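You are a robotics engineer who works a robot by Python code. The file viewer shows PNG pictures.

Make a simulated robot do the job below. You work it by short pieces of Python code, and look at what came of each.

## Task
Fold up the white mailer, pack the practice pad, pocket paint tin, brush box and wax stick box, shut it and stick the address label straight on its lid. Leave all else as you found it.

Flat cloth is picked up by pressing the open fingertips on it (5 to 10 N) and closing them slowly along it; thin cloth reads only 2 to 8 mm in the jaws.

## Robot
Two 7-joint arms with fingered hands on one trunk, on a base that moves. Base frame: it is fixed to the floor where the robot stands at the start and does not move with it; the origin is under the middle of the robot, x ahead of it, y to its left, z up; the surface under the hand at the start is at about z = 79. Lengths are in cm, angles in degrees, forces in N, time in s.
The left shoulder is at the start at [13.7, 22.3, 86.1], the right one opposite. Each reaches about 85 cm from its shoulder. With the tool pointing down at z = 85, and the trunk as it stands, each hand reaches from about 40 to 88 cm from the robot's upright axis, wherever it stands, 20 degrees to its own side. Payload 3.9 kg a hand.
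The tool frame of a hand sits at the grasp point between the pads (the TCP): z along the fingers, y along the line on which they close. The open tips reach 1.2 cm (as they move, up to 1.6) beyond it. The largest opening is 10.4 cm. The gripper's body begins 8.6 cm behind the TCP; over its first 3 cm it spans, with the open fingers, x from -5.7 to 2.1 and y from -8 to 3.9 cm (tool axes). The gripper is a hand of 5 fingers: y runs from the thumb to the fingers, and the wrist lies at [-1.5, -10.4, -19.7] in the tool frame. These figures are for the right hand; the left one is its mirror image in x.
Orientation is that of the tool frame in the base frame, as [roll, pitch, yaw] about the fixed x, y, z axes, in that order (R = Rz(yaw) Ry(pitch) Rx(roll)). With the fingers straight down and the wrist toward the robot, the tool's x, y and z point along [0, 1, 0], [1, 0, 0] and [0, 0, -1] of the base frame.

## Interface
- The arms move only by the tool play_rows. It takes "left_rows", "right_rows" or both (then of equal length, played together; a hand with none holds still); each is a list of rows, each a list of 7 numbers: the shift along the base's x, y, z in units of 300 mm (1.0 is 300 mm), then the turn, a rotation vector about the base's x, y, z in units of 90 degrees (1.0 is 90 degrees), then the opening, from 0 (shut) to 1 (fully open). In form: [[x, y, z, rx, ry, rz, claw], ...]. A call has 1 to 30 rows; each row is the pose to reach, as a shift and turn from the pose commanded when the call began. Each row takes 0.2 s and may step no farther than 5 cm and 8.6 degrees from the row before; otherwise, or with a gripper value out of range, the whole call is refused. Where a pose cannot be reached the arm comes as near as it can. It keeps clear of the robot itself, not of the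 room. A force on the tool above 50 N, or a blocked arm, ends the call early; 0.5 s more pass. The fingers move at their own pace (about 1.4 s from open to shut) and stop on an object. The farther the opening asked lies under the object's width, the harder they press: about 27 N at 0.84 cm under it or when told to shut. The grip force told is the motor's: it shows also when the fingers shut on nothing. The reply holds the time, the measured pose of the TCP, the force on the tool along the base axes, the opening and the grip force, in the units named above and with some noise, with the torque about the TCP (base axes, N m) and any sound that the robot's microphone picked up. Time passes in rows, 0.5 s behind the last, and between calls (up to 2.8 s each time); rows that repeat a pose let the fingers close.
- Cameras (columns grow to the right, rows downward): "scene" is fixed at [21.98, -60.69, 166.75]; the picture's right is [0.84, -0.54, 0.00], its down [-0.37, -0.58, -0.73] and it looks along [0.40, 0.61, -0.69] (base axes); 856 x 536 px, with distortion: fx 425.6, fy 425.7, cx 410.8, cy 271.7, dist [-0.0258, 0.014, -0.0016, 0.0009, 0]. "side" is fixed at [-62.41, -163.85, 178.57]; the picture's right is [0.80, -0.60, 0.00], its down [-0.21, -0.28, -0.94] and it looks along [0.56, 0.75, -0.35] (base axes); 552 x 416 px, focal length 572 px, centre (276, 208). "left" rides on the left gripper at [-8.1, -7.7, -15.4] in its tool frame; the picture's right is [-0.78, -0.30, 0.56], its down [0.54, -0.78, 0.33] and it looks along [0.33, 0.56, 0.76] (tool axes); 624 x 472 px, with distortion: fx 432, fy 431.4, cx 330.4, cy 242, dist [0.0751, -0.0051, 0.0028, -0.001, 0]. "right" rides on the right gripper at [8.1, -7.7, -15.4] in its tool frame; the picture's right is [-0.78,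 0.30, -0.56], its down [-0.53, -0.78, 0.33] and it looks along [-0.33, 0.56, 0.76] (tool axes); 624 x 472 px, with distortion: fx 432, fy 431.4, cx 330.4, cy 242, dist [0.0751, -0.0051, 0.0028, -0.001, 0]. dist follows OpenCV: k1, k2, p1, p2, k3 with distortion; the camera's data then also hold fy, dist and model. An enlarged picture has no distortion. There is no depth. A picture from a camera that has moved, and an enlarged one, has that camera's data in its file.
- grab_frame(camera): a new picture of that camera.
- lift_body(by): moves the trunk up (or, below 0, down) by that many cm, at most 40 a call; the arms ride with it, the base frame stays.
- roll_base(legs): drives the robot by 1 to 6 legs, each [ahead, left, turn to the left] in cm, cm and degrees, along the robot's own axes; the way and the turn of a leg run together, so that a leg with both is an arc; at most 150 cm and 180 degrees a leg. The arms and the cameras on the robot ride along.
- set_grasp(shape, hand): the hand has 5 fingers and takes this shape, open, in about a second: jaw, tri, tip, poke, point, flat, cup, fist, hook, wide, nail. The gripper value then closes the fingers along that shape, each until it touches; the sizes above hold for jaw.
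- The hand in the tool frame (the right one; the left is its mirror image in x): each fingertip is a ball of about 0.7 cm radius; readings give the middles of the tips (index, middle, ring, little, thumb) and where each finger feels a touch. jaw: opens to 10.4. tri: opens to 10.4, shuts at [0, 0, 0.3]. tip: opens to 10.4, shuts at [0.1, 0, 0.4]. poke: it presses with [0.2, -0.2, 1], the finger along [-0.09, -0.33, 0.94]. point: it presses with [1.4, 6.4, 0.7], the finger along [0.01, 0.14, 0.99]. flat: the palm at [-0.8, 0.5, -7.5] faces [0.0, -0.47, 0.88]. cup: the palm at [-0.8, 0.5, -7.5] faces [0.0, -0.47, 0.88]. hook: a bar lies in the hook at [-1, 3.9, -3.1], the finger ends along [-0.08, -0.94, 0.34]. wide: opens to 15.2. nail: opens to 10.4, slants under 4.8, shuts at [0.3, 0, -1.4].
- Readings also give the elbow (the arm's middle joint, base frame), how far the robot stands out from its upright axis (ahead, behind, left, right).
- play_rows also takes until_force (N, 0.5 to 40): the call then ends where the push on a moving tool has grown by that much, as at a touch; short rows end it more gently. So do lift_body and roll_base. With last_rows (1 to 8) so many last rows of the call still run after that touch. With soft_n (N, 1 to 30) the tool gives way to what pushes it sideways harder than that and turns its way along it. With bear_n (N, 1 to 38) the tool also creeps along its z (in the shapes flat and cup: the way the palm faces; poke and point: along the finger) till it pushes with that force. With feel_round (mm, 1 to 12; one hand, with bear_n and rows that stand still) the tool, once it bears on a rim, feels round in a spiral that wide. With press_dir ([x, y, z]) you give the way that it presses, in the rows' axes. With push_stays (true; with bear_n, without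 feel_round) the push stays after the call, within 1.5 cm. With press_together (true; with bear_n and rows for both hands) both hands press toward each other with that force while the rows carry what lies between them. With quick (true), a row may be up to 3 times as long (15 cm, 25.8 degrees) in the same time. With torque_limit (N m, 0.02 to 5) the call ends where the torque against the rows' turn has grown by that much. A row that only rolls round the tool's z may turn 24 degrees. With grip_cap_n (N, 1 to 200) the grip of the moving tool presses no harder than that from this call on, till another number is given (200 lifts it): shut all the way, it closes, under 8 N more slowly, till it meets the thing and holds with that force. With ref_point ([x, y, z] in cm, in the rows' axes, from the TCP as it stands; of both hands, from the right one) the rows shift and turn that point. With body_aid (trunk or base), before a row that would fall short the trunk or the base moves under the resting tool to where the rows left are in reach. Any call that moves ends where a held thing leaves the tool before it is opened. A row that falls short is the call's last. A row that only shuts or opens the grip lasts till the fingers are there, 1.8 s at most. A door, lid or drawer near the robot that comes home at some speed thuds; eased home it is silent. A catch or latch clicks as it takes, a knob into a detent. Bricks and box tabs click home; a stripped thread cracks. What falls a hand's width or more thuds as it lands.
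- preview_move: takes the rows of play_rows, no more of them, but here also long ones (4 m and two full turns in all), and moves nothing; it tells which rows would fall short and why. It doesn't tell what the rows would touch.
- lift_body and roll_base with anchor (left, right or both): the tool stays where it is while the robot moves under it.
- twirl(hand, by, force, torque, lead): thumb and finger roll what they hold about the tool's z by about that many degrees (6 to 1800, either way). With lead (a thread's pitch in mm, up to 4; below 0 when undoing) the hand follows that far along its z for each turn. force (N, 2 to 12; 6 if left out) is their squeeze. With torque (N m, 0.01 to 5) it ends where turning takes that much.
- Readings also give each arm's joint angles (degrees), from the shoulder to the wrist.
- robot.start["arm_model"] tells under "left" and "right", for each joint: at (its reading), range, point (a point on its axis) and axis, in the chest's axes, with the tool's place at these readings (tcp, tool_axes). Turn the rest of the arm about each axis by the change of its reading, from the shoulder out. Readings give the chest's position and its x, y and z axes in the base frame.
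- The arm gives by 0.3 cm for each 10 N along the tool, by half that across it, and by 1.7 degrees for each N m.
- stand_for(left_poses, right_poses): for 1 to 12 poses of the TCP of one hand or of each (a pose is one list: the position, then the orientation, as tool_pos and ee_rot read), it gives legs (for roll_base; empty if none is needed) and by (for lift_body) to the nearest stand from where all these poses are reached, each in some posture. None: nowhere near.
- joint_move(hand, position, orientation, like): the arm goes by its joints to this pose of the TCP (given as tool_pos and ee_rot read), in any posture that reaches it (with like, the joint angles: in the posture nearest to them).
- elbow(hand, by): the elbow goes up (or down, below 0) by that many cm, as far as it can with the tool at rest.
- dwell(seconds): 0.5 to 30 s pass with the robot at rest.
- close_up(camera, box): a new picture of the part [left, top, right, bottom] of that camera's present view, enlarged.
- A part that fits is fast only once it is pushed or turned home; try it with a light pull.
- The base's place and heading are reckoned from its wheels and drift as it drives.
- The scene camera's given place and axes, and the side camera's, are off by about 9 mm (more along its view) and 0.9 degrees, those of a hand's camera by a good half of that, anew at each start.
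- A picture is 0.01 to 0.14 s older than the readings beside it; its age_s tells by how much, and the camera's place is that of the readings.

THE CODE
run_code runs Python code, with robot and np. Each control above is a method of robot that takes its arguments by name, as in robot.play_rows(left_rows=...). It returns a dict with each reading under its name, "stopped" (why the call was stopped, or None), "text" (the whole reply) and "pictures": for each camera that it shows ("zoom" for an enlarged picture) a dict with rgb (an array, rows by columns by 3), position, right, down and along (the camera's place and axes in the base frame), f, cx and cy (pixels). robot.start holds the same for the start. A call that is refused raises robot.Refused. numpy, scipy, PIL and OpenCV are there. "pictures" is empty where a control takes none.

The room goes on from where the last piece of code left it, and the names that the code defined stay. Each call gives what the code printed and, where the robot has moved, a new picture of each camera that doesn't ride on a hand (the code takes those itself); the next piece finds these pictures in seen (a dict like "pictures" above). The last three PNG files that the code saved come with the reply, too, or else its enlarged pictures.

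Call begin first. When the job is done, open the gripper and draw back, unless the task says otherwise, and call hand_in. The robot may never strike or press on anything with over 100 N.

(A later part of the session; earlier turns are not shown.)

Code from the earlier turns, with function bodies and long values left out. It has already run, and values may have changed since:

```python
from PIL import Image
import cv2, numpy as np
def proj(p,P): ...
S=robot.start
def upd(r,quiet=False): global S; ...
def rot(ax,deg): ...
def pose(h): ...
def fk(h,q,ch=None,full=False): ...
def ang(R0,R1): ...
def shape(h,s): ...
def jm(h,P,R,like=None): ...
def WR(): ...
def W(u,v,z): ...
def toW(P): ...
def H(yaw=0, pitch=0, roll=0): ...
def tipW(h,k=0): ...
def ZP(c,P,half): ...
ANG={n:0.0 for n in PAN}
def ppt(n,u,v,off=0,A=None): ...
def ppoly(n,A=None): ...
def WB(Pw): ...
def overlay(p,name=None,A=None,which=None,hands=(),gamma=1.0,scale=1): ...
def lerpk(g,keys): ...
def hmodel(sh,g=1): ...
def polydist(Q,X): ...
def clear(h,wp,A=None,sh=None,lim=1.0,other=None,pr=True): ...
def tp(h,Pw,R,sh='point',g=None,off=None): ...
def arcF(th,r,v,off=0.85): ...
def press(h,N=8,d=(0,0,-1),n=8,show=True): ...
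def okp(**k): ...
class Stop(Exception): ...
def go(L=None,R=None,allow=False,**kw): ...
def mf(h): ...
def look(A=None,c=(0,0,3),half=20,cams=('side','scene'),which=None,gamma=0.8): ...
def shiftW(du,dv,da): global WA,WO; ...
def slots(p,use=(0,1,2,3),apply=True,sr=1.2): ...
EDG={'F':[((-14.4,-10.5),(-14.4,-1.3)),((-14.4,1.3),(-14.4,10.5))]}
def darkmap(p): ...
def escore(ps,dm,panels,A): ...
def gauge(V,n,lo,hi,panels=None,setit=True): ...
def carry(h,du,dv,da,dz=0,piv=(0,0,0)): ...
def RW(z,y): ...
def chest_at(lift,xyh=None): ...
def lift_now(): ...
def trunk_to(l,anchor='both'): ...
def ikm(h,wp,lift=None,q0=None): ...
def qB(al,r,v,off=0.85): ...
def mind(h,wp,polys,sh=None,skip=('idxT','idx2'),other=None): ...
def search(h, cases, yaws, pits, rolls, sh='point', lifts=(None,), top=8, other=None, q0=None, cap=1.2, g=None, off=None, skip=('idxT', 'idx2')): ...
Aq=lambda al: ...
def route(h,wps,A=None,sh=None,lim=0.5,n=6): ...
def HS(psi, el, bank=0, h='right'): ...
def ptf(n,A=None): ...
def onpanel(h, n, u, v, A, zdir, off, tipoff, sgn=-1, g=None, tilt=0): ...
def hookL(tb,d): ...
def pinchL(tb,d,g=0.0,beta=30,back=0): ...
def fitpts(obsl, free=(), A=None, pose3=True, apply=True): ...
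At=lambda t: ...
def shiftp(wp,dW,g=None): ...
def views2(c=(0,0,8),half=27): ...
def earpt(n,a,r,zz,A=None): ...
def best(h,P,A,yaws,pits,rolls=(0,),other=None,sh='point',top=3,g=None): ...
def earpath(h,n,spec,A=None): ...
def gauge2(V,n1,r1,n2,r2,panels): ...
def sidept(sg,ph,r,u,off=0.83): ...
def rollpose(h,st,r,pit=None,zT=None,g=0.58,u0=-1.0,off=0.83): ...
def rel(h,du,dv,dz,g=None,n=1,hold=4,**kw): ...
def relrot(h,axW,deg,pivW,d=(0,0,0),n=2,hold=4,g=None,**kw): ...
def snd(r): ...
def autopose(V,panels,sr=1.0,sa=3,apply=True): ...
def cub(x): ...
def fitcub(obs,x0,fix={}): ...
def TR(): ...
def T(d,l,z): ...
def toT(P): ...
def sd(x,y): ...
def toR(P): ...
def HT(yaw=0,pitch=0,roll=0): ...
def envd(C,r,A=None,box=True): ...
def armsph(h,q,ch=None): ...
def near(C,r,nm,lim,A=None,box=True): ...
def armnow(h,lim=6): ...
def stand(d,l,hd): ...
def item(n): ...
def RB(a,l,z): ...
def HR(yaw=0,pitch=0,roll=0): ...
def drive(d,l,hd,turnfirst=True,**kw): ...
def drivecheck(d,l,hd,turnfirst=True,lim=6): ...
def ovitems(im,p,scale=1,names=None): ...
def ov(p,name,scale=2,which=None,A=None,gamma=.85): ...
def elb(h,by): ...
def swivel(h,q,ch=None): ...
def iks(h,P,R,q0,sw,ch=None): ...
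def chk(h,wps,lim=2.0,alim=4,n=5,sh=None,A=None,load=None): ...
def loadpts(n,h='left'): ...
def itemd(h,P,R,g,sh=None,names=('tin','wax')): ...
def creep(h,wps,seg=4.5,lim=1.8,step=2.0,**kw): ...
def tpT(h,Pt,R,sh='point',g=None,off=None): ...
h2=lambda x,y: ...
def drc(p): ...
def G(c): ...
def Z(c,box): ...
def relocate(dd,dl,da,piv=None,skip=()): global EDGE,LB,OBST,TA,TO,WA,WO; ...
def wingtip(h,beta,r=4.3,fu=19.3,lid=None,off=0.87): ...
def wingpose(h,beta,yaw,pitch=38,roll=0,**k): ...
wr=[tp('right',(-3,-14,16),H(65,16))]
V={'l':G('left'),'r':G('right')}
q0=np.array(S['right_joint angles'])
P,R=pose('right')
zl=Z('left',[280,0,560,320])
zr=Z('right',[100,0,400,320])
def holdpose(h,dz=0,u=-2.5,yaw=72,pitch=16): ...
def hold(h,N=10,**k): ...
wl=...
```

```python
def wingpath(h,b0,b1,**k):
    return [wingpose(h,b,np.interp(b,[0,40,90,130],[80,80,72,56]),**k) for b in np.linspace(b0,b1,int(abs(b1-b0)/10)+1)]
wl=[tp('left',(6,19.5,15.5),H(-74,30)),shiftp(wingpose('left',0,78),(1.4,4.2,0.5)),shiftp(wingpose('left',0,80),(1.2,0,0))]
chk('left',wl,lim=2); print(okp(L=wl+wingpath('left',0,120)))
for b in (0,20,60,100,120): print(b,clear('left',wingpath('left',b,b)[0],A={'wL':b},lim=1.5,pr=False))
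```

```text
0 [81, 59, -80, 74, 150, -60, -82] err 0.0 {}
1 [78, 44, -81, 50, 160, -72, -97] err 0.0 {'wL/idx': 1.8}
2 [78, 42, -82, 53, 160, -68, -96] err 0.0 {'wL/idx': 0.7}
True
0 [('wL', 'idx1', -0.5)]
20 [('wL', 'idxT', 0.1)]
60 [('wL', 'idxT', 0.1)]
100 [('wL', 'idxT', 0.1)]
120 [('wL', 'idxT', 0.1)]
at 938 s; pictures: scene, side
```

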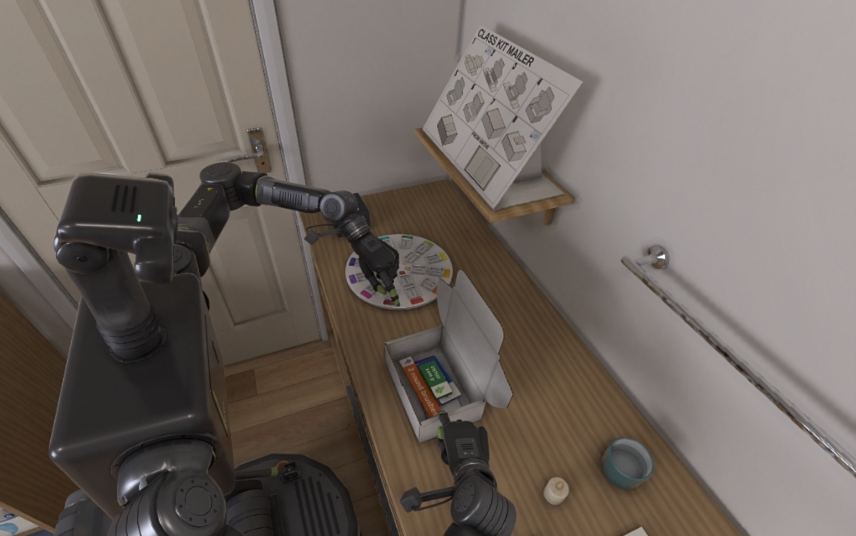

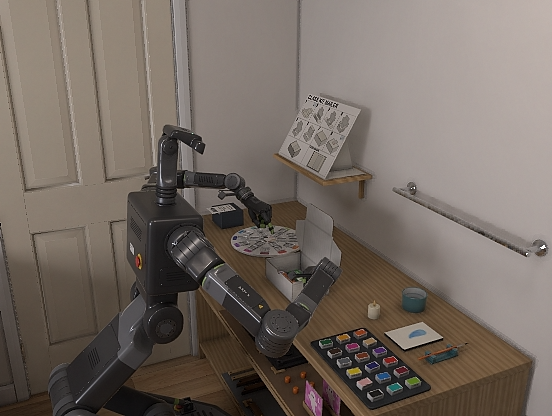

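```python
press('right',12,show=False)
go(L=wl,step=2,hold=1,show=False); print(tipW('left'),mf('right'))
go(L=wingpath('left',10,70),step=0.6,astep=3,hold=3); print(tipW('left'),mf('left'),mf('right'))
V={'l':G('left'),'r':G('right'),'s':ZP('scene',W(0,0,12),25)}
gauge2(V,'lid',(-15,20),'wL',(40,95),['wL','wR','tuck'])
overlay(V['s'],'a.png'); overlay(V['l'],'b.png',scale=1.5)
```

```text
[ 9.92 13.98 12.11] [-0.73  0.05 13.1 ]
t=947.0 stopped=None
 L pos[63.26, -4.05, 87.97] rot[141.3, 0.2, 3.7] F[3.8, 5.9, 0.8] w=9.61 gf=0.1 q[58, 53, -56, 83, 141, -53, -80]
 R pos[49.1, -35.9, 85.0] rot[162.2, 0.0, 150.3] F[-1.9, -3.1, 12.4] w=9.61 gf=0.0 q[43, 57, -39, 108, 100, -56, -42]
 left_mean force: [3.57, 4.8, 1.19] | left_touch: [[-1.75, 6.56, 0.21], -, -, -, [-2.28, 3.68, -2.11]] | right_mean force: [-0.85, -1.66, 13.11] | right_touch: [[1.43, 6.12, 0.4], -, -, -, -] | left joints allow a turn about the tool's z of: [120.0, -40.0]
[ 4.4  12.37 13.07] [2.53 5.42 1.19] [-0.5  -1.8  13.11]
lid 17.0 wL 41.0 [ 3.75  0.37 11.26]
at 947 s; pictures: scene, side, a.png, b.png
```

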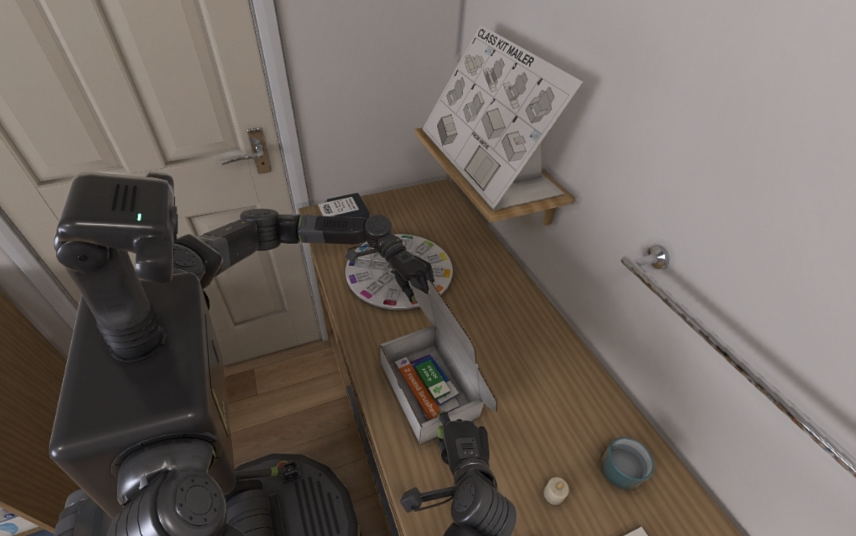

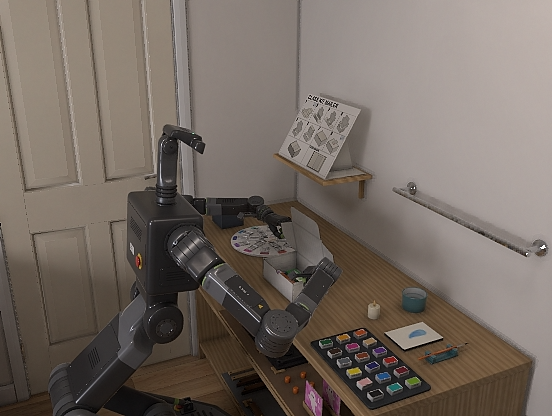

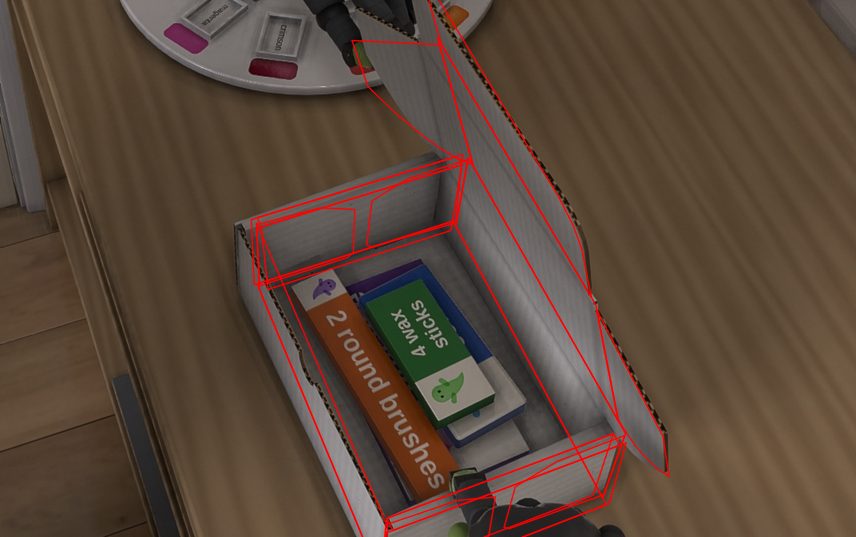

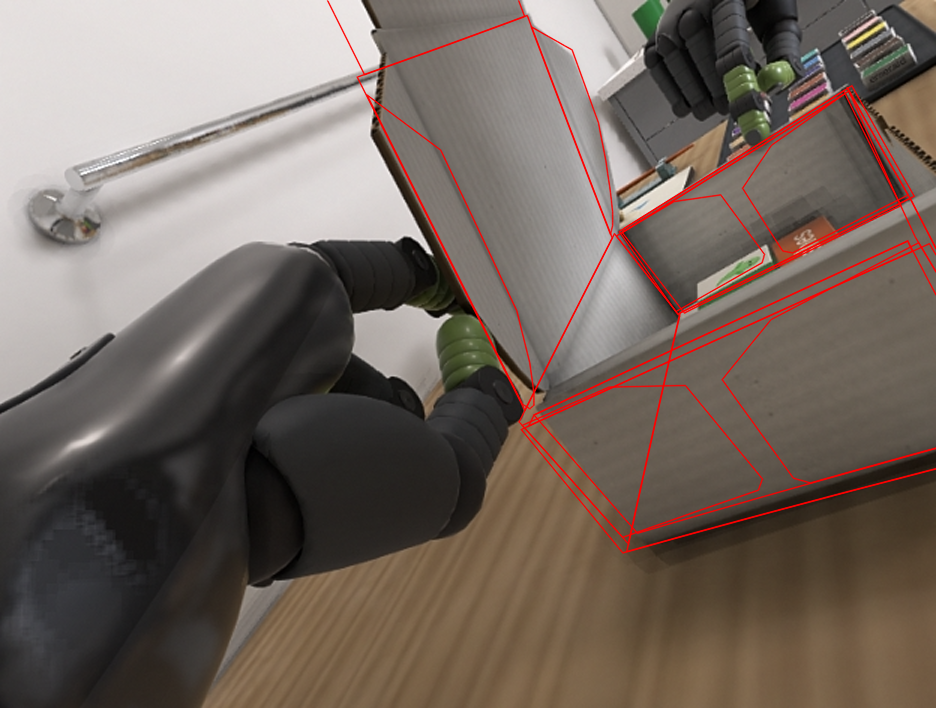

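```python
def fitall(V,panels,free,A0=None,rng=None,sr=1.0,sa=5,apply=True,it=3):
    ps=list(V.values()); dm=[darkmap(p) for p in ps]
    A={n:ANG[n] for n in free}; A.update(A0 or {}); x=np.zeros(3)
    def sc(x,A,pn):
        X=[]
        for n in pn:
            R,t=ptf(n,A)
            for a,b in EDG[n]:
                m=int(np.linalg.norm(np.subtract(a,b))*3)+1; X.append(np.linspace([*a,.12],[*b,.12],m)@R.T+t)
        Y=WB(np.vstack(X)@rot([0,0,1],x[2]+1e-9).T+[x[0],x[1],0]); s=0
        for p,d in zip(ps,dm):
            uv=proj(p,Y).astype(np.float32); s+=cv2.remap(d,uv[:,:1],uv[:,1:],cv2.INTER_LINEAR).sum()
        return s
    return sc
ANG['lid']=12;ANG['wL']=40
Vs={'s':V['s'],'r':V['r']}
for k in ('s','r'): Image.fromarray((255*(V[k]['rgb']/255.)**0.7).astype(np.uint8)).resize((int(V[k]['rgb'].shape[1]*1.6),int(V[k]['rgb'].shape[0]*1.6)),Image.BICUBIC).save('a.png' if k=='s' else 'b.png')
sd_=ZP('side',W(0,0,14),20); Image.fromarray(cv2.resize((255*(sd_['rgb']/255.)**0.7).astype(np.uint8),None,fx=2,fy=2,interpolation=cv2.INTER_CUBIC)).save('c.png')
print(EDG['wL'],EDG['tuck'],EDG['F'],EDG['oL'])
```

```text
[((18.3, 14.6), (20.6, 16.1)), ((20.6, 16.1), (25.5, 16.1)), ((25.5, 16.1), (27.7, 9.7))] [((35.1, -7.2), (35.1, 7.2)), ((28.5, -9.25), (33.1, -9.25)), ((28.5, 9.25), (33.1, 9.25))] [((-14.4, -10.5), (-14.4, -1.3)), ((-14.4, 1.3), (-14.4, 10.5))] [((-7.3, 11), (-7.3, 18.1)), ((7.3, 11), (7.3, 18.1))]
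at 947 s; pictures: a.png, b.png, c.png
```

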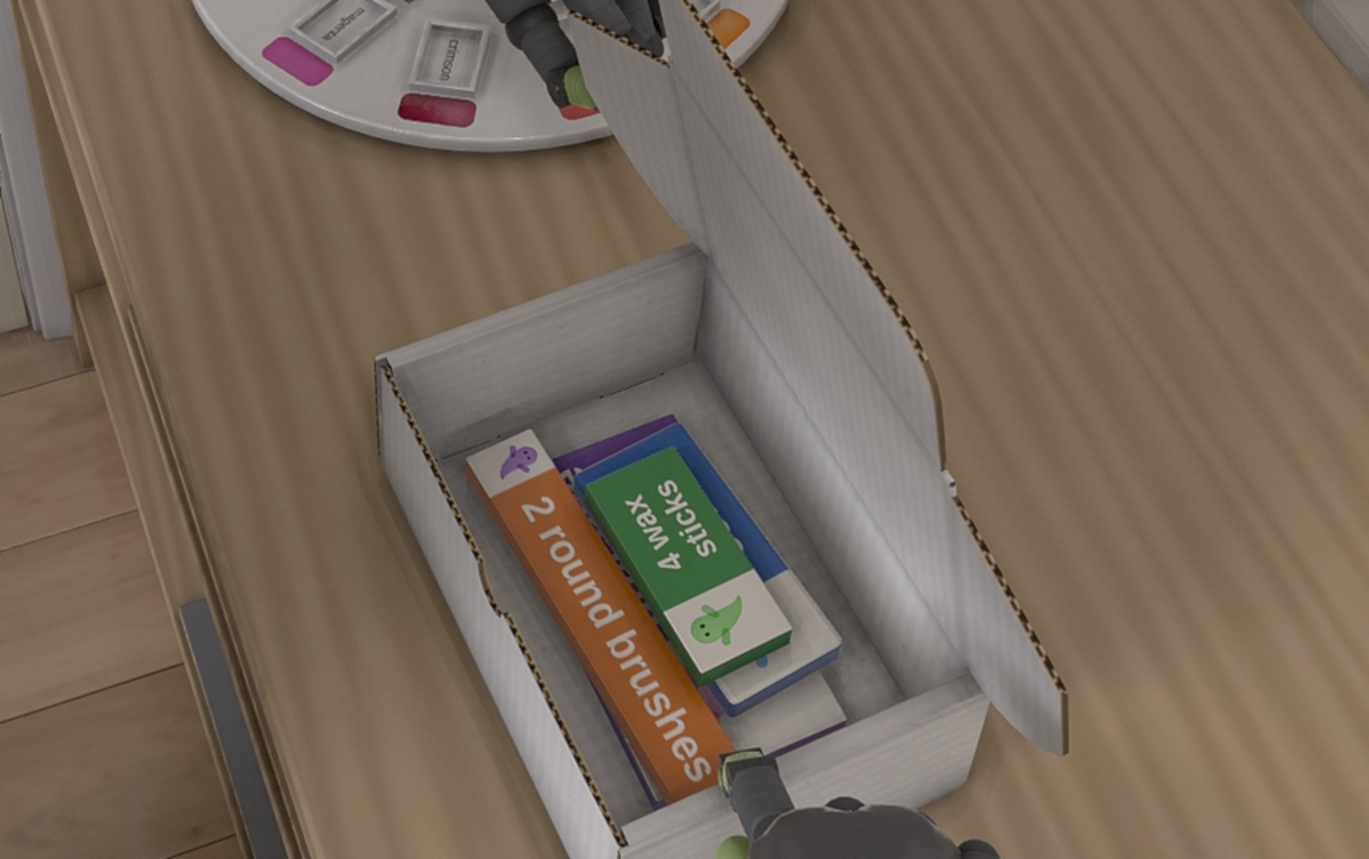

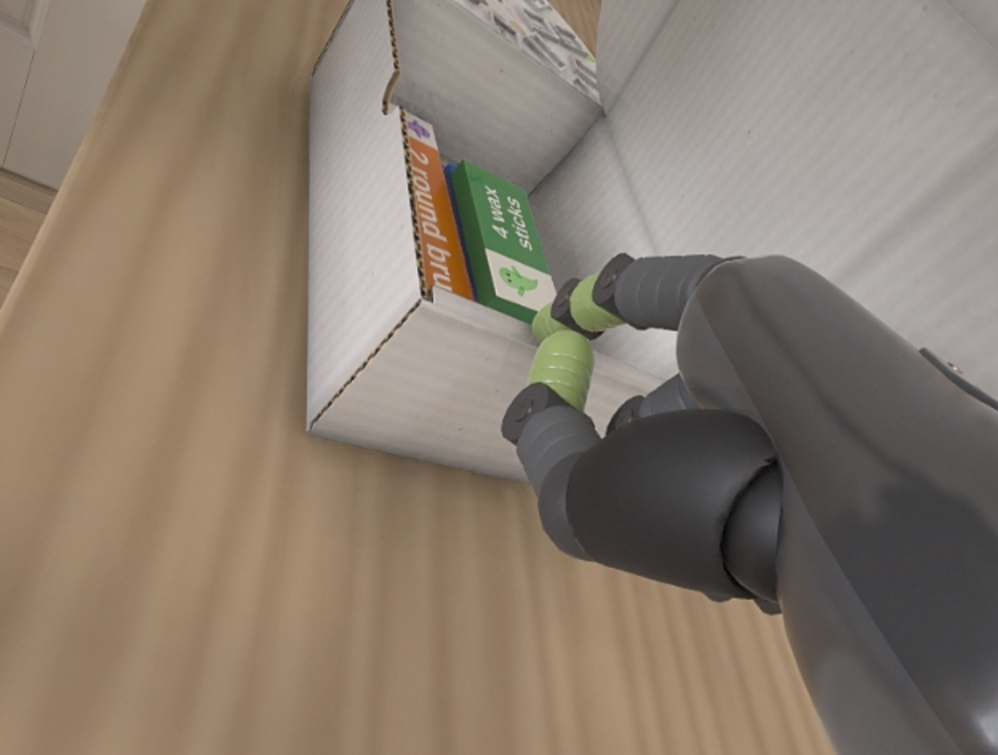

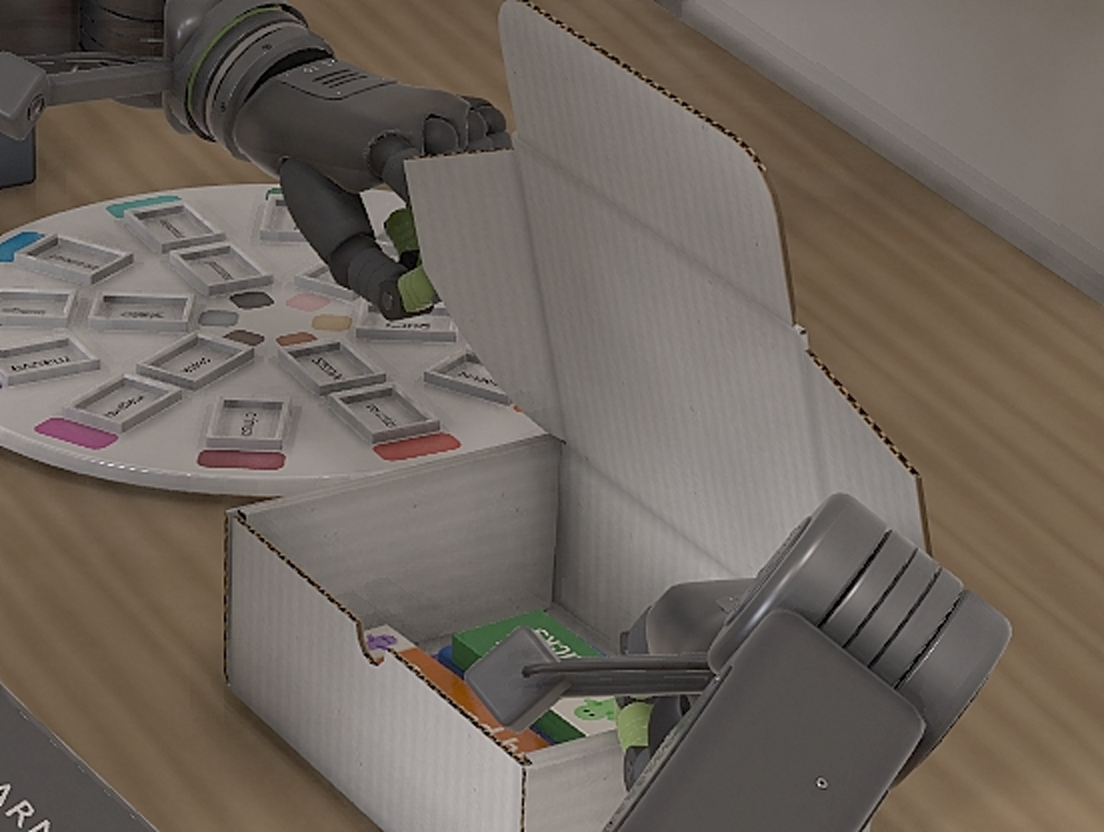

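```python
k=lambda x,y,s:((x+.5)/s-.5,(y+.5)/s-.5)
obs=[(V['s'],'F',(-14.4,10.55),k(383,360,1.6)),(V['s'],'F',(-14.4,-10.55),k(621,846,1.6)),(V['r'],'F',(-14.4,-10.55),k(426,297,1.6)),(sd_,'F',(-14.4,10.55),k(238,512,2)),(sd_,'F',(-14.4,-10.55),k(527,760,2)),
(V['s'],'wR',(25.5,-16.1),k(1064,692,1.6)),(V['s'],'wR',(20.6,-16.1),k(1065,753,1.6)),(sd_,'wR',(25.5,-16.1),k(918,476,2)),(V['s'],'wL',(25.5,16.1),k(568,12,1.6)),(sd_,'wL',(25.5,16.1),k(405,158,2)),(V['l'],'wL',(25.5,16.1),k(374,135,1.5)),(V['s'],'wL',(27.7,9.7),k(667,63,1.6)),(sd_,'wL',(27.7,9.7),k(513,150,2))]
x=fitpts(obs,free=('lid','wL','wR'))
r=upd(robot.dwell(seconds=1.5)); F=np.array(r['left_force']); Tq=np.array(r['left_torque']); print(F,Tq,r.get('left_touch'))
P,R=pose('left'); a0=W(*ppt('lid',14.4,9.7)); a1=W(*ppt('lid',28.3,9.7)); ax=(a1-a0)/np.linalg.norm(a1-a0)
print('moment about wing crease',(Tq+np.cross((P-a0)/100,F))@ax,'about lid hinge',(Tq+np.cross((P-a0)/100,F))@WR()[:,1])
for t in r['left_touch']:
    if t is not None:
        X=toW(P+R@np.array(t)); Rp,tt=ptf('wL'); print(X,Rp.T@(X-tt))
overlay(V['s'],'a.png'); overlay(V['l'],'b.png',scale=1.5)
```

```text
fit [-0.59  0.14  3.67 15.78 16.77  3.7 ] res 0.81
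[3.9 5.7 0.6] [-0.34  0.17  0.11] [[-1.9, 6.45, 0.25], None, None, None, [-2.23, 3.67, -2.05]]
moment about wing crease -0.1059465881343128 about lid hinge 0.1761494698514919
[ 5.27 11.55 12.79] [20.13 11.75  0.51]
[ 4.21 15.01 12.83] [20.41 15.36  0.49]
at 949 s; pictures: scene, side, a.png, b.png
```

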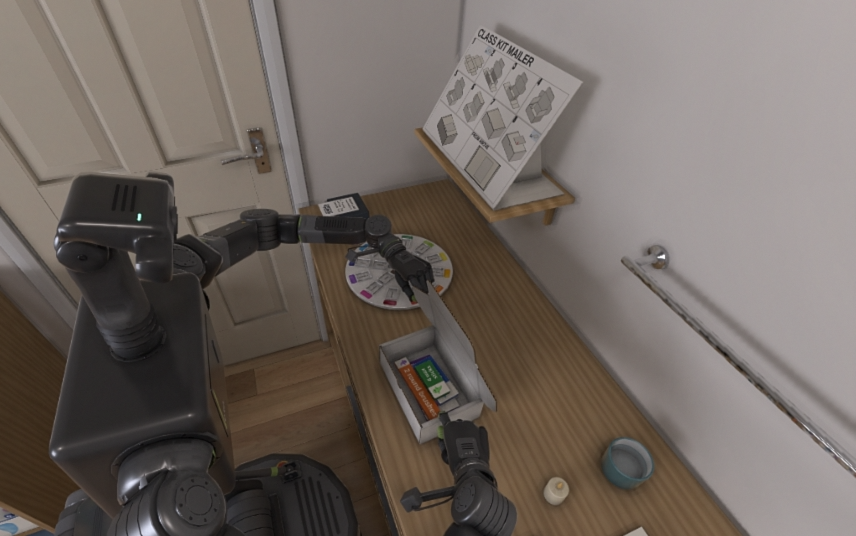

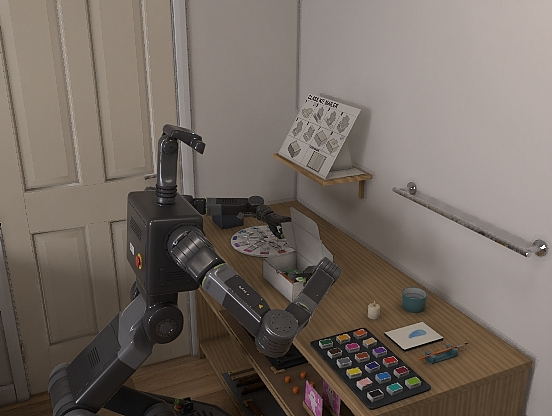

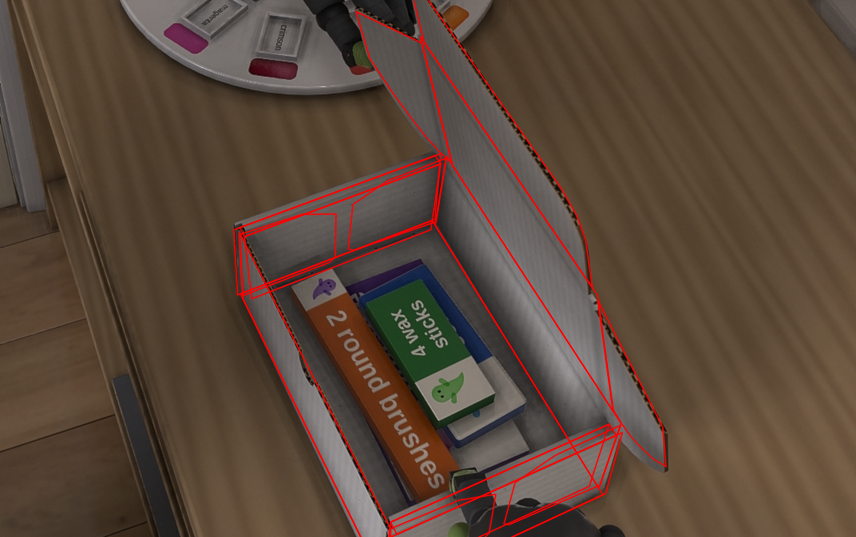

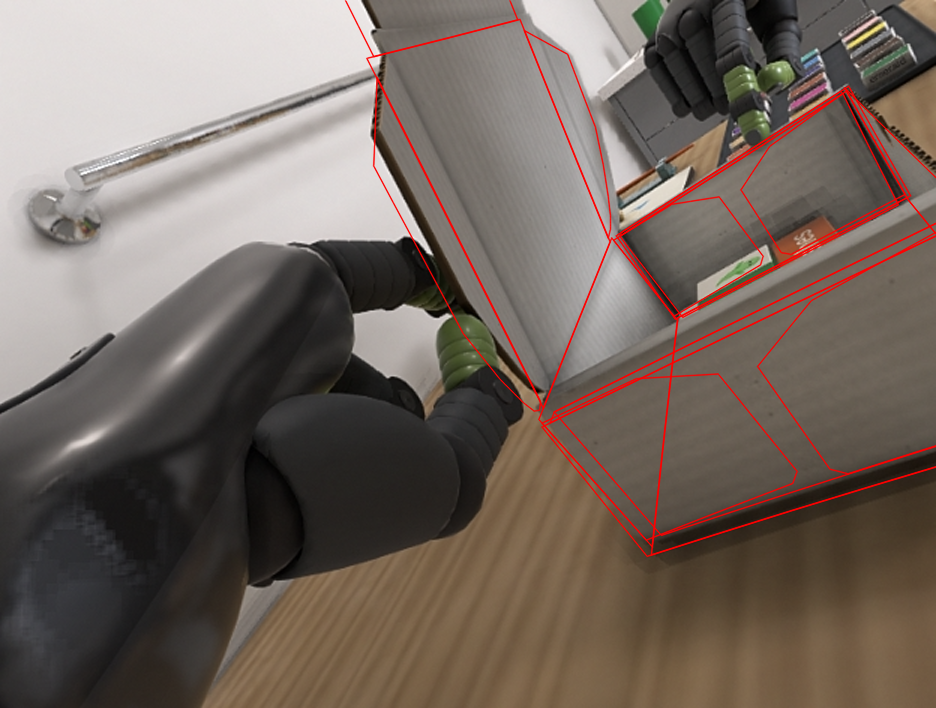

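```python
go(L=[carry('left',1.5,2.0,0),carry('left',3.5,5.5,0),carry('left',2.5,10,0,dz=2)],step=0.8,hold=1,show=False); print(tipW('left'),mf('left'))
go(R=[carry('right',0,0,0,dz=2),tp('right',(-6,-11,15),H(58,16))],step=1.5,hold=2,show=False)
go(L=[tp('left',(-2,19,16),H(-65,16))],step=2,hold=2,show=False)
V={'l':G('left'),'r':G('right')}; Vf=views2((0,0,12),25)
ANG.update(lid=0,wL=3,wR=0)
autopose(V,['F','oL','oR'])
gauge2({**V,**Vf},'lid',(-10,15),'wL',(-5,25),['wL','wR','tuck'])
overlay(V['l'],'a.png',scale=1.5); overlay(V['r'],'b.png',scale=1.5); overlay(Vf['scene'],'c.png')
```

```text
[ 8.01 21.45 14.58] [0.28 0.14 0.  ]
autopose [34.61 -0.45  0.45  1.9 ]
lid 7.0 wL 9.0 [ 4.21  3.04 12.96 10.62]
at 957 s; pictures: scene, side, a.png, b.png, c.png
```

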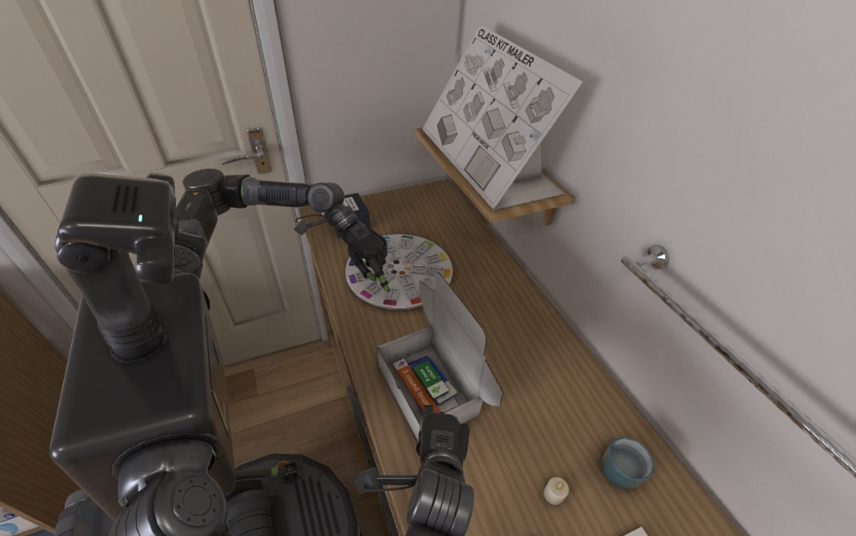

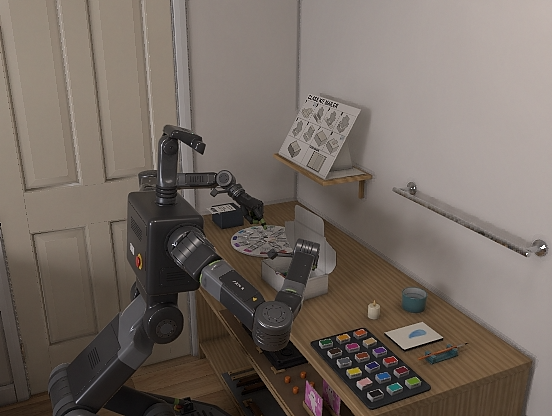

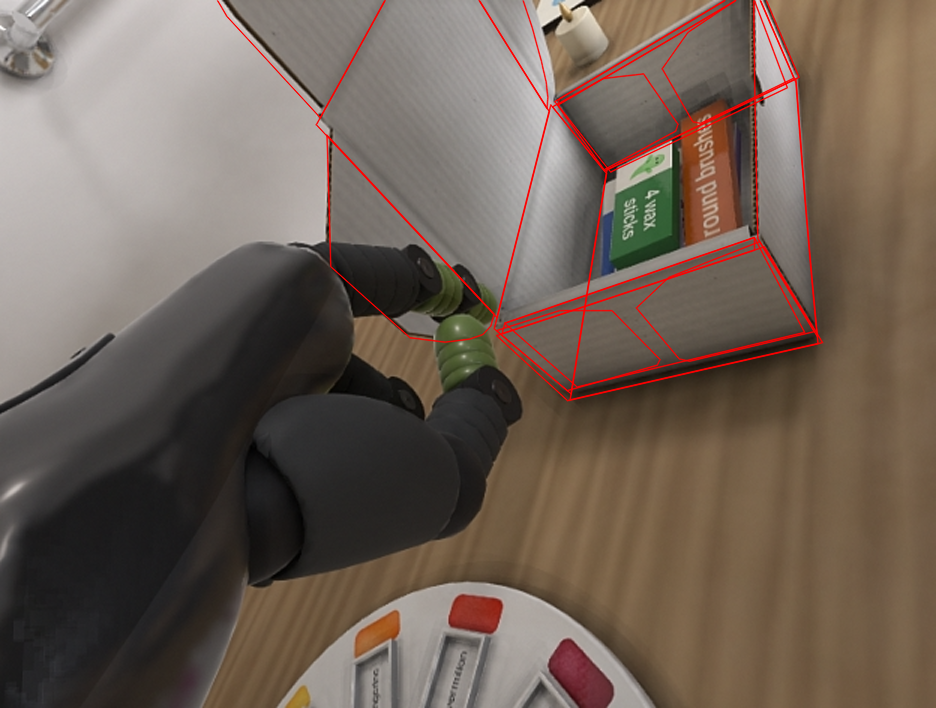

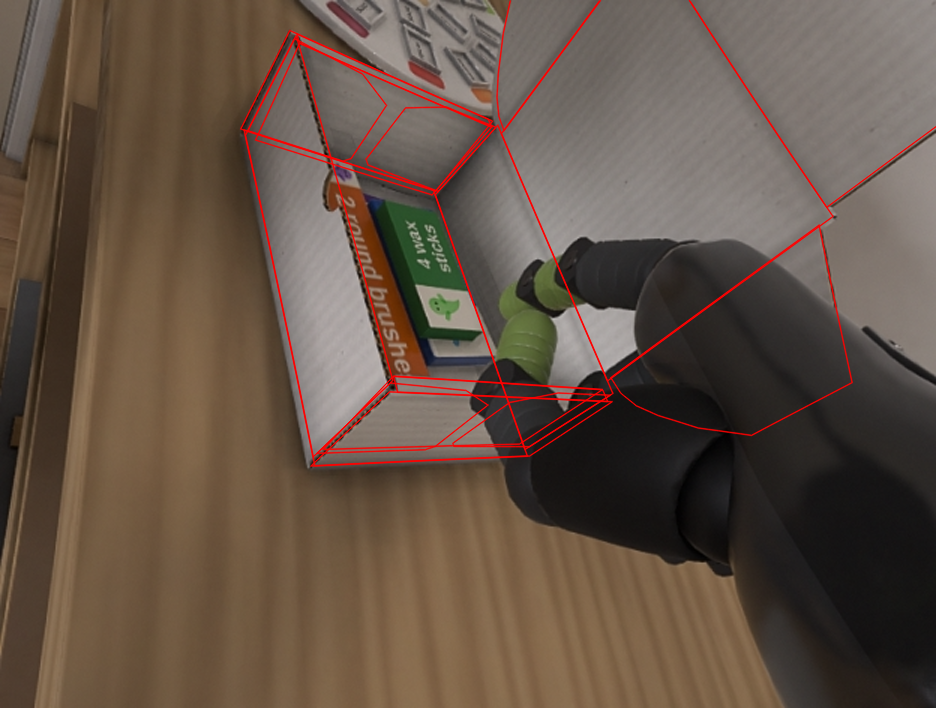

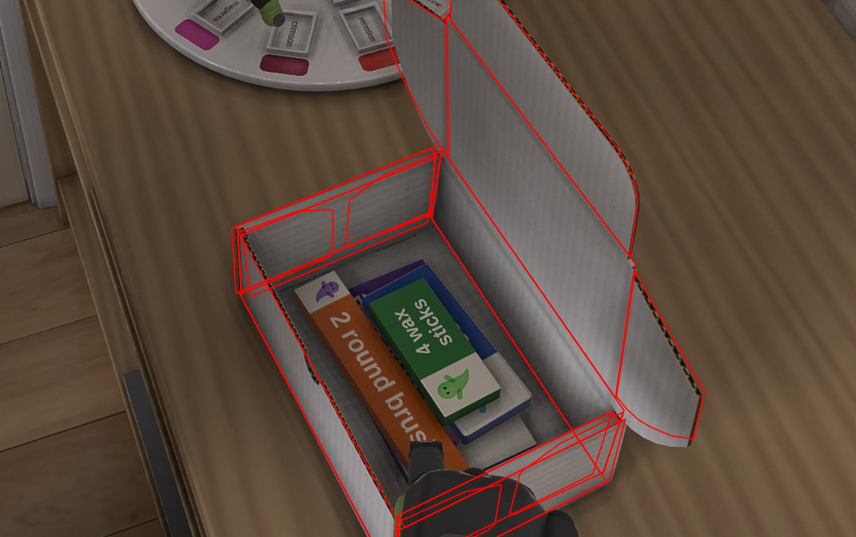

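```python
def holdx(h,side,dz=0,u=-4.3,v=10.5,yaw=42,pitch=14,roll=0):
    sg=1 if h=='left' else -1
    return tp(h,(u,side*v,8.2+dz),H(-sg*yaw,pitch,-sg*roll))
wr=[tp('right',(-7,0,15),H(48,14)),holdx('right',1,4),holdx('right',1,0.7)]
chk('right',wr,lim=2); print(okp(R=wr))
hp=holdx('right',1,0)
def wingpath(h,b0,b1,r=5.3,fu=20.6,**k):
    return [wingpose(h,b,np.interp(b,[0,40,90,130],[82,82,76,62]),r=r,fu=fu,**k) for b in np.linspace(b0,b1,int(round(abs(b1-b0)/10))+1)]
for b in (9,30,60,90,110,128): print(b,wingtip('left',b,r=5.3,fu=20.6).round(1),clear('left',wingpath('left',b,b)[0],A={'wL':b},lim=2,other=(hp[0],hp[1],1,'point'),pr=False),ikm('left',wingpath('left',b,b)[0]))
```

```text
0 [67, 52, -61, 138, 58, -61, 30] err 0.0 {}
1 [74, 29, -77, 129, 37, -70, 52] err 0.0 {}
2 [70, 30, -80, 128, 32, -67, 52] err 0.0 {'oL/idx': 0.9, 'iL/idx': 0.8, 'sL/idx': 0.8}
True
9 [ 7.1 15.1 13.6] [('wL', 'idxT', 0.1)] ([45, 41, -21, 76, 117, -76, -71], 39)
30 [ 5.2 14.7 13.5] [('wL', 'idxT', 0.1)] ([41, 43, -21, 82, 117, -73, -69], 42)
60 [ 2.9 13.1 13.3] [('wL', 'idxT', 0.1)] ([35, 45, -19, 92, 116, -67, -65], 48)
90 [ 1.8 10.6 13.2] [('wL', 'idxT', 0.1)] ([32, 47, -21, 100, 113, -57, -59], 44)
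110 [ 1.8  8.7 13.2] [('wL', 'idxT', 0.1)] ([30, 50, -25, 108, 106, -44, -50], 36)
128 [ 2.3  7.1 13.3] [('wL', 'idxT', 0.1), ('hand:idx2', 'thb2', 3.6)] ([30, 52, -30, 114, 94, -34, -36], 30)
at 957 s; pictures: scene, side
```

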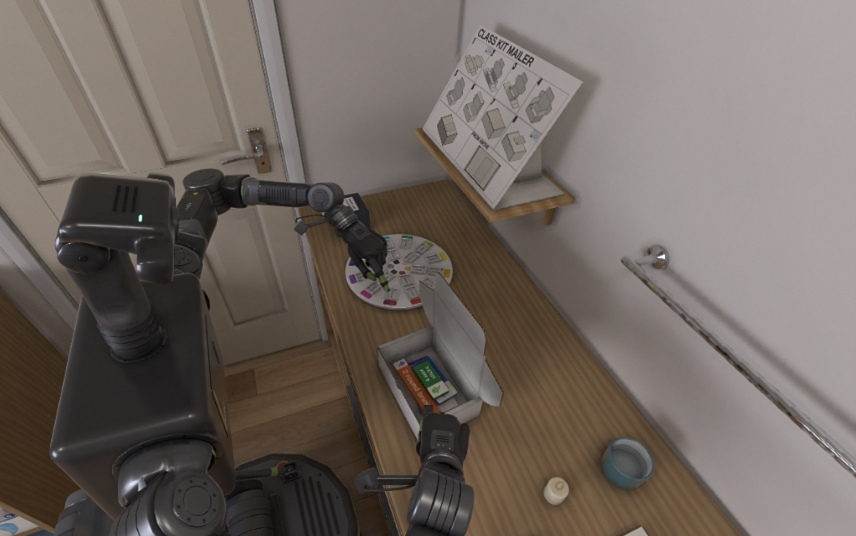

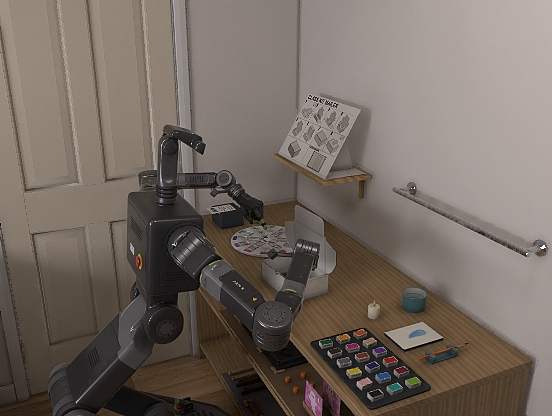

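```python
w0=wingpath('left',9,9)[0]
wl=[tp('left',(5,20.5,16),H(-74,30)),shiftp(w0,(1.3,4.2,0.5)),shiftp(w0,(0.9,0,0))]
chk('left',wl,lim=1.5)
go(L=wl,step=2,hold=0,show=False)
go(R=wr,step=2.5,hold=1,show=False); t=tipW('right'); print(t)
r=rel('right',0,10.5-t[1],-1.2,n=8,hold=0,until_force=2.5); print('touch',tipW('right'),r.get('right_touch'))
press('right',14,show=False); press('right',14,show=False,n=4); print(tipW('right'),mf('right'))
def wstate(n='wL',lo=0,hi=140,name='a.png',cams=('scene','side')):
    Vf=views2((0,0,12),25); V={**Vf,'l':G('left'),'r':G('right')}
    gauge2(V,'lid',(ANG['lid']-14,ANG['lid']+14),n,(lo,hi),['wL','wR','tuck'])
    overlay(V['scene'],name); return V
def wmom(h,sg):
    F=np.array(S.get(h+'_mean force',S[h+'_force'])); t=S.get(h+'_touch')
    if not t or t[0] is None: return None
    P,R=pose(h); X=P+R@np.array(t[0]); a0=W(*ppt('lid',14.4,sg*9.7)); a1=W(*ppt('lid',28.3,sg*9.7)); ax=(a1-a0)/np.linalg.norm(a1-a0); M=np.cross((X-a0)/100,F)
    Rp,tt=ptf('wL' if sg>0 else 'wR'); return 'Mwing %.3f Mlid %.3f'%(-sg*M@ax,M@WR()[:,1]),'at',(Rp.T@(toW(X)-tt)).round(1),[x is not None for x in t]
go(L=wingpath('left',12,42),step=0.5,astep=3,hold=3,show=False); print(tipW('left'),mf('left'),mf('right'))
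V=wstate('wL',10,70); print(wmom('left',1)); overlay(V['l'],'b.png',scale=1.5); overlay(V['r'],'c.png',scale=1.5)
```

```text
0 [68, 70, -65, 90, 143, -54, -74] err 0.0 {}
1 [71, 56, -71, 68, 155, -67, -91] err 0.0 {}
2 [71, 55, -73, 73, 154, -60, -90] err 0.0 {'wL/idx': 1.0}
[-4.32 10.57  8.88]
touch [-4.34 10.49  8.01] [[1.3, 6.07, 0.5], None, None, None, None]
[-4.61 10.56  6.05] [-2.09  0.32 12.21]
[ 4.33 14.31 13.5 ] [1.71 1.62 0.02] [-1.57  0.66 15.06]
lid 11.0 wL 32.0 [8.22 6.82 8.34 0.74]
('Mwing 0.107 Mlid 0.102', 'at', array([20.8, 14.3,  0.4]), [True, False, False, False, False])
at 973 s; pictures: scene, side, a.png, b.png, c.png
```

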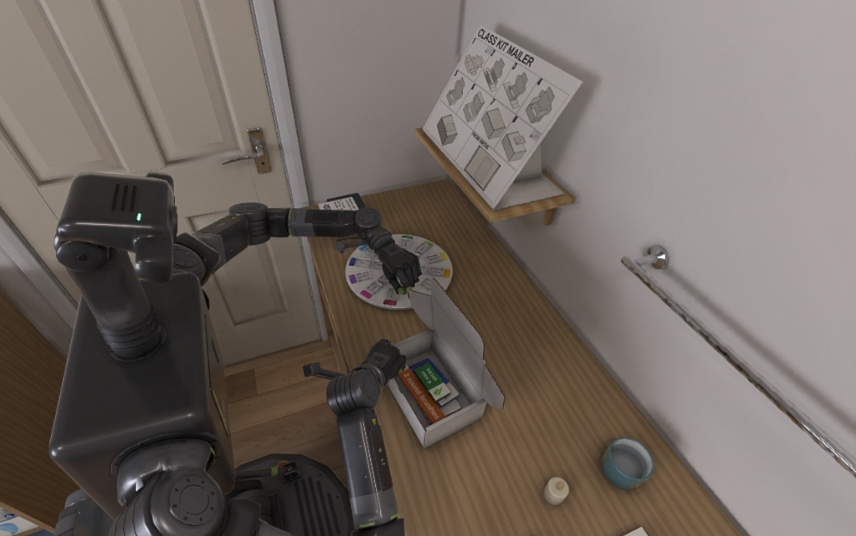

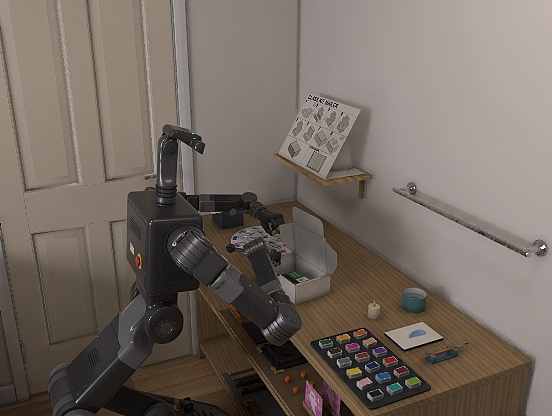

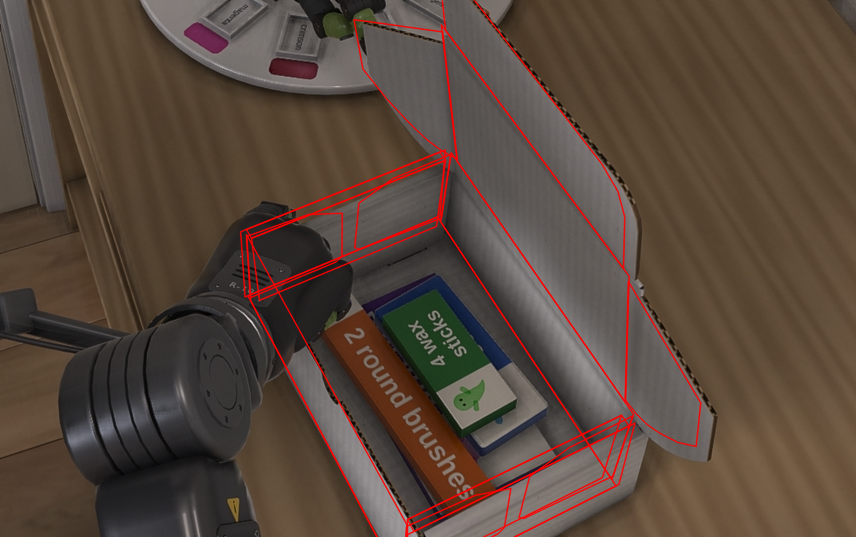

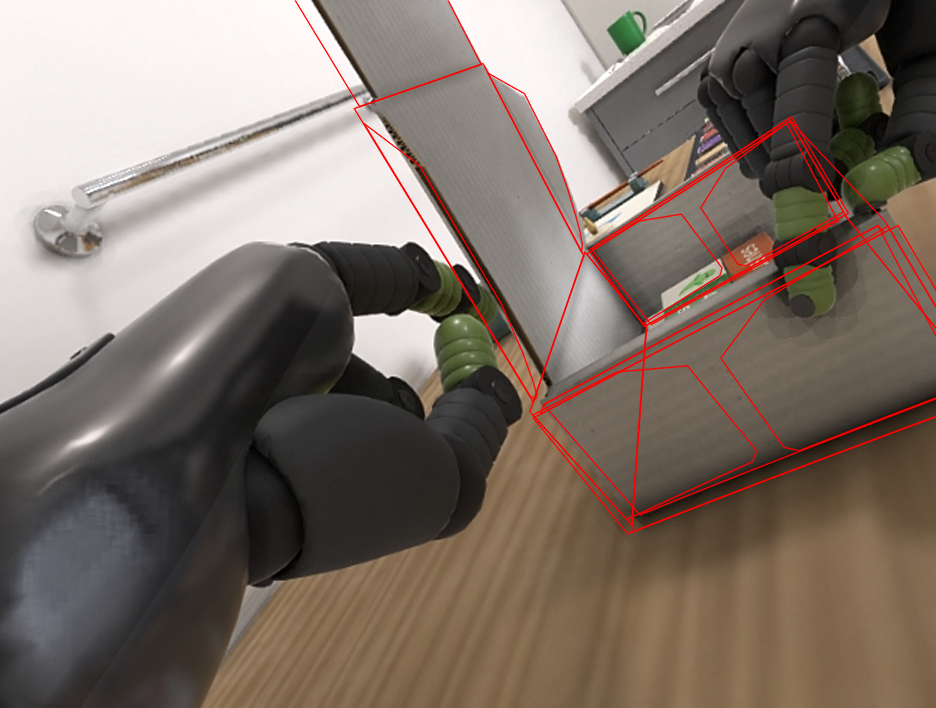

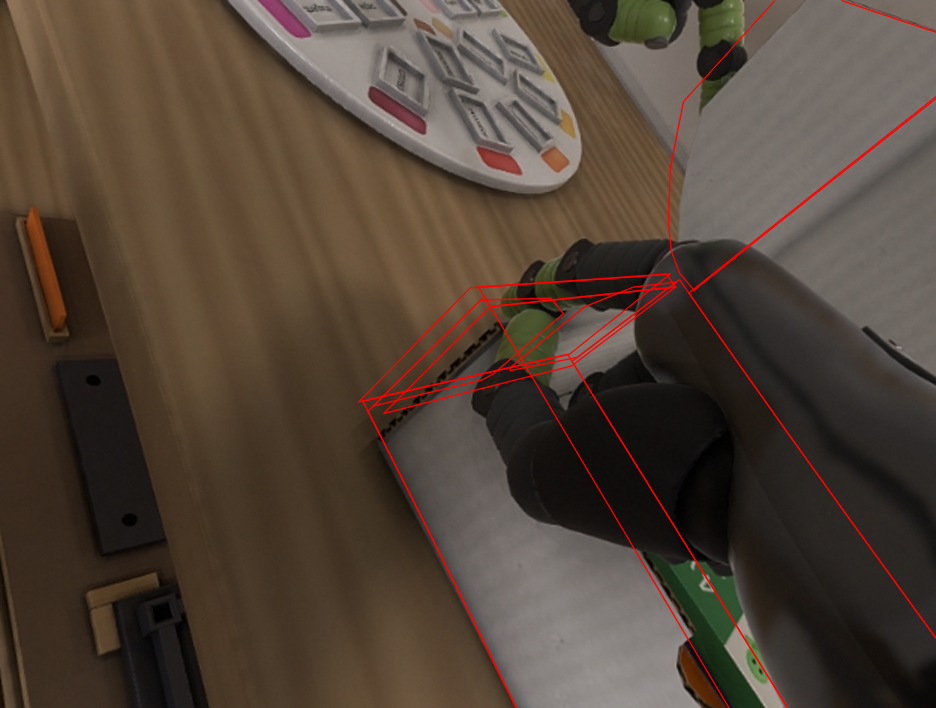

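```python
print(S.get('right_touch')); P,R=pose('right')
for t in S.get('right_touch') or []:
    if t is not None: print(toW(P+R@np.array(t)))
autopose({k:V[k] for k in('scene','side','r')},['F','oL','oR'],sr=1.6)
gauge2(V,'lid',(0,22),'wL',(20,60),['wL','wR','tuck']); print(wmom('left',1),tipW('left'),tipW('right'))
overlay(V['scene'],'a.png'); overlay(V['l'],'b.png',scale=1.5); overlay(V['side'],'c.png',scale=1.7)
```

```text
[None, None, None, None, [1.73, 3.26, -2.03]]
[-7.32  8.51  7.52]
autopose [24.66  0.1  -1.45  1.15]
lid 11.0 wL 25.0 [11.49  7.2  15.84  0.43]
('Mwing 0.128 Mlid 0.104', 'at', array([20.7, 15.4,  0.2]), [True, False, False, False, False]) [ 4.54 15.67 13.5 ] [-4.3  12.03  6.38]
at 973 s; pictures: a.png, b.png, c.png
```

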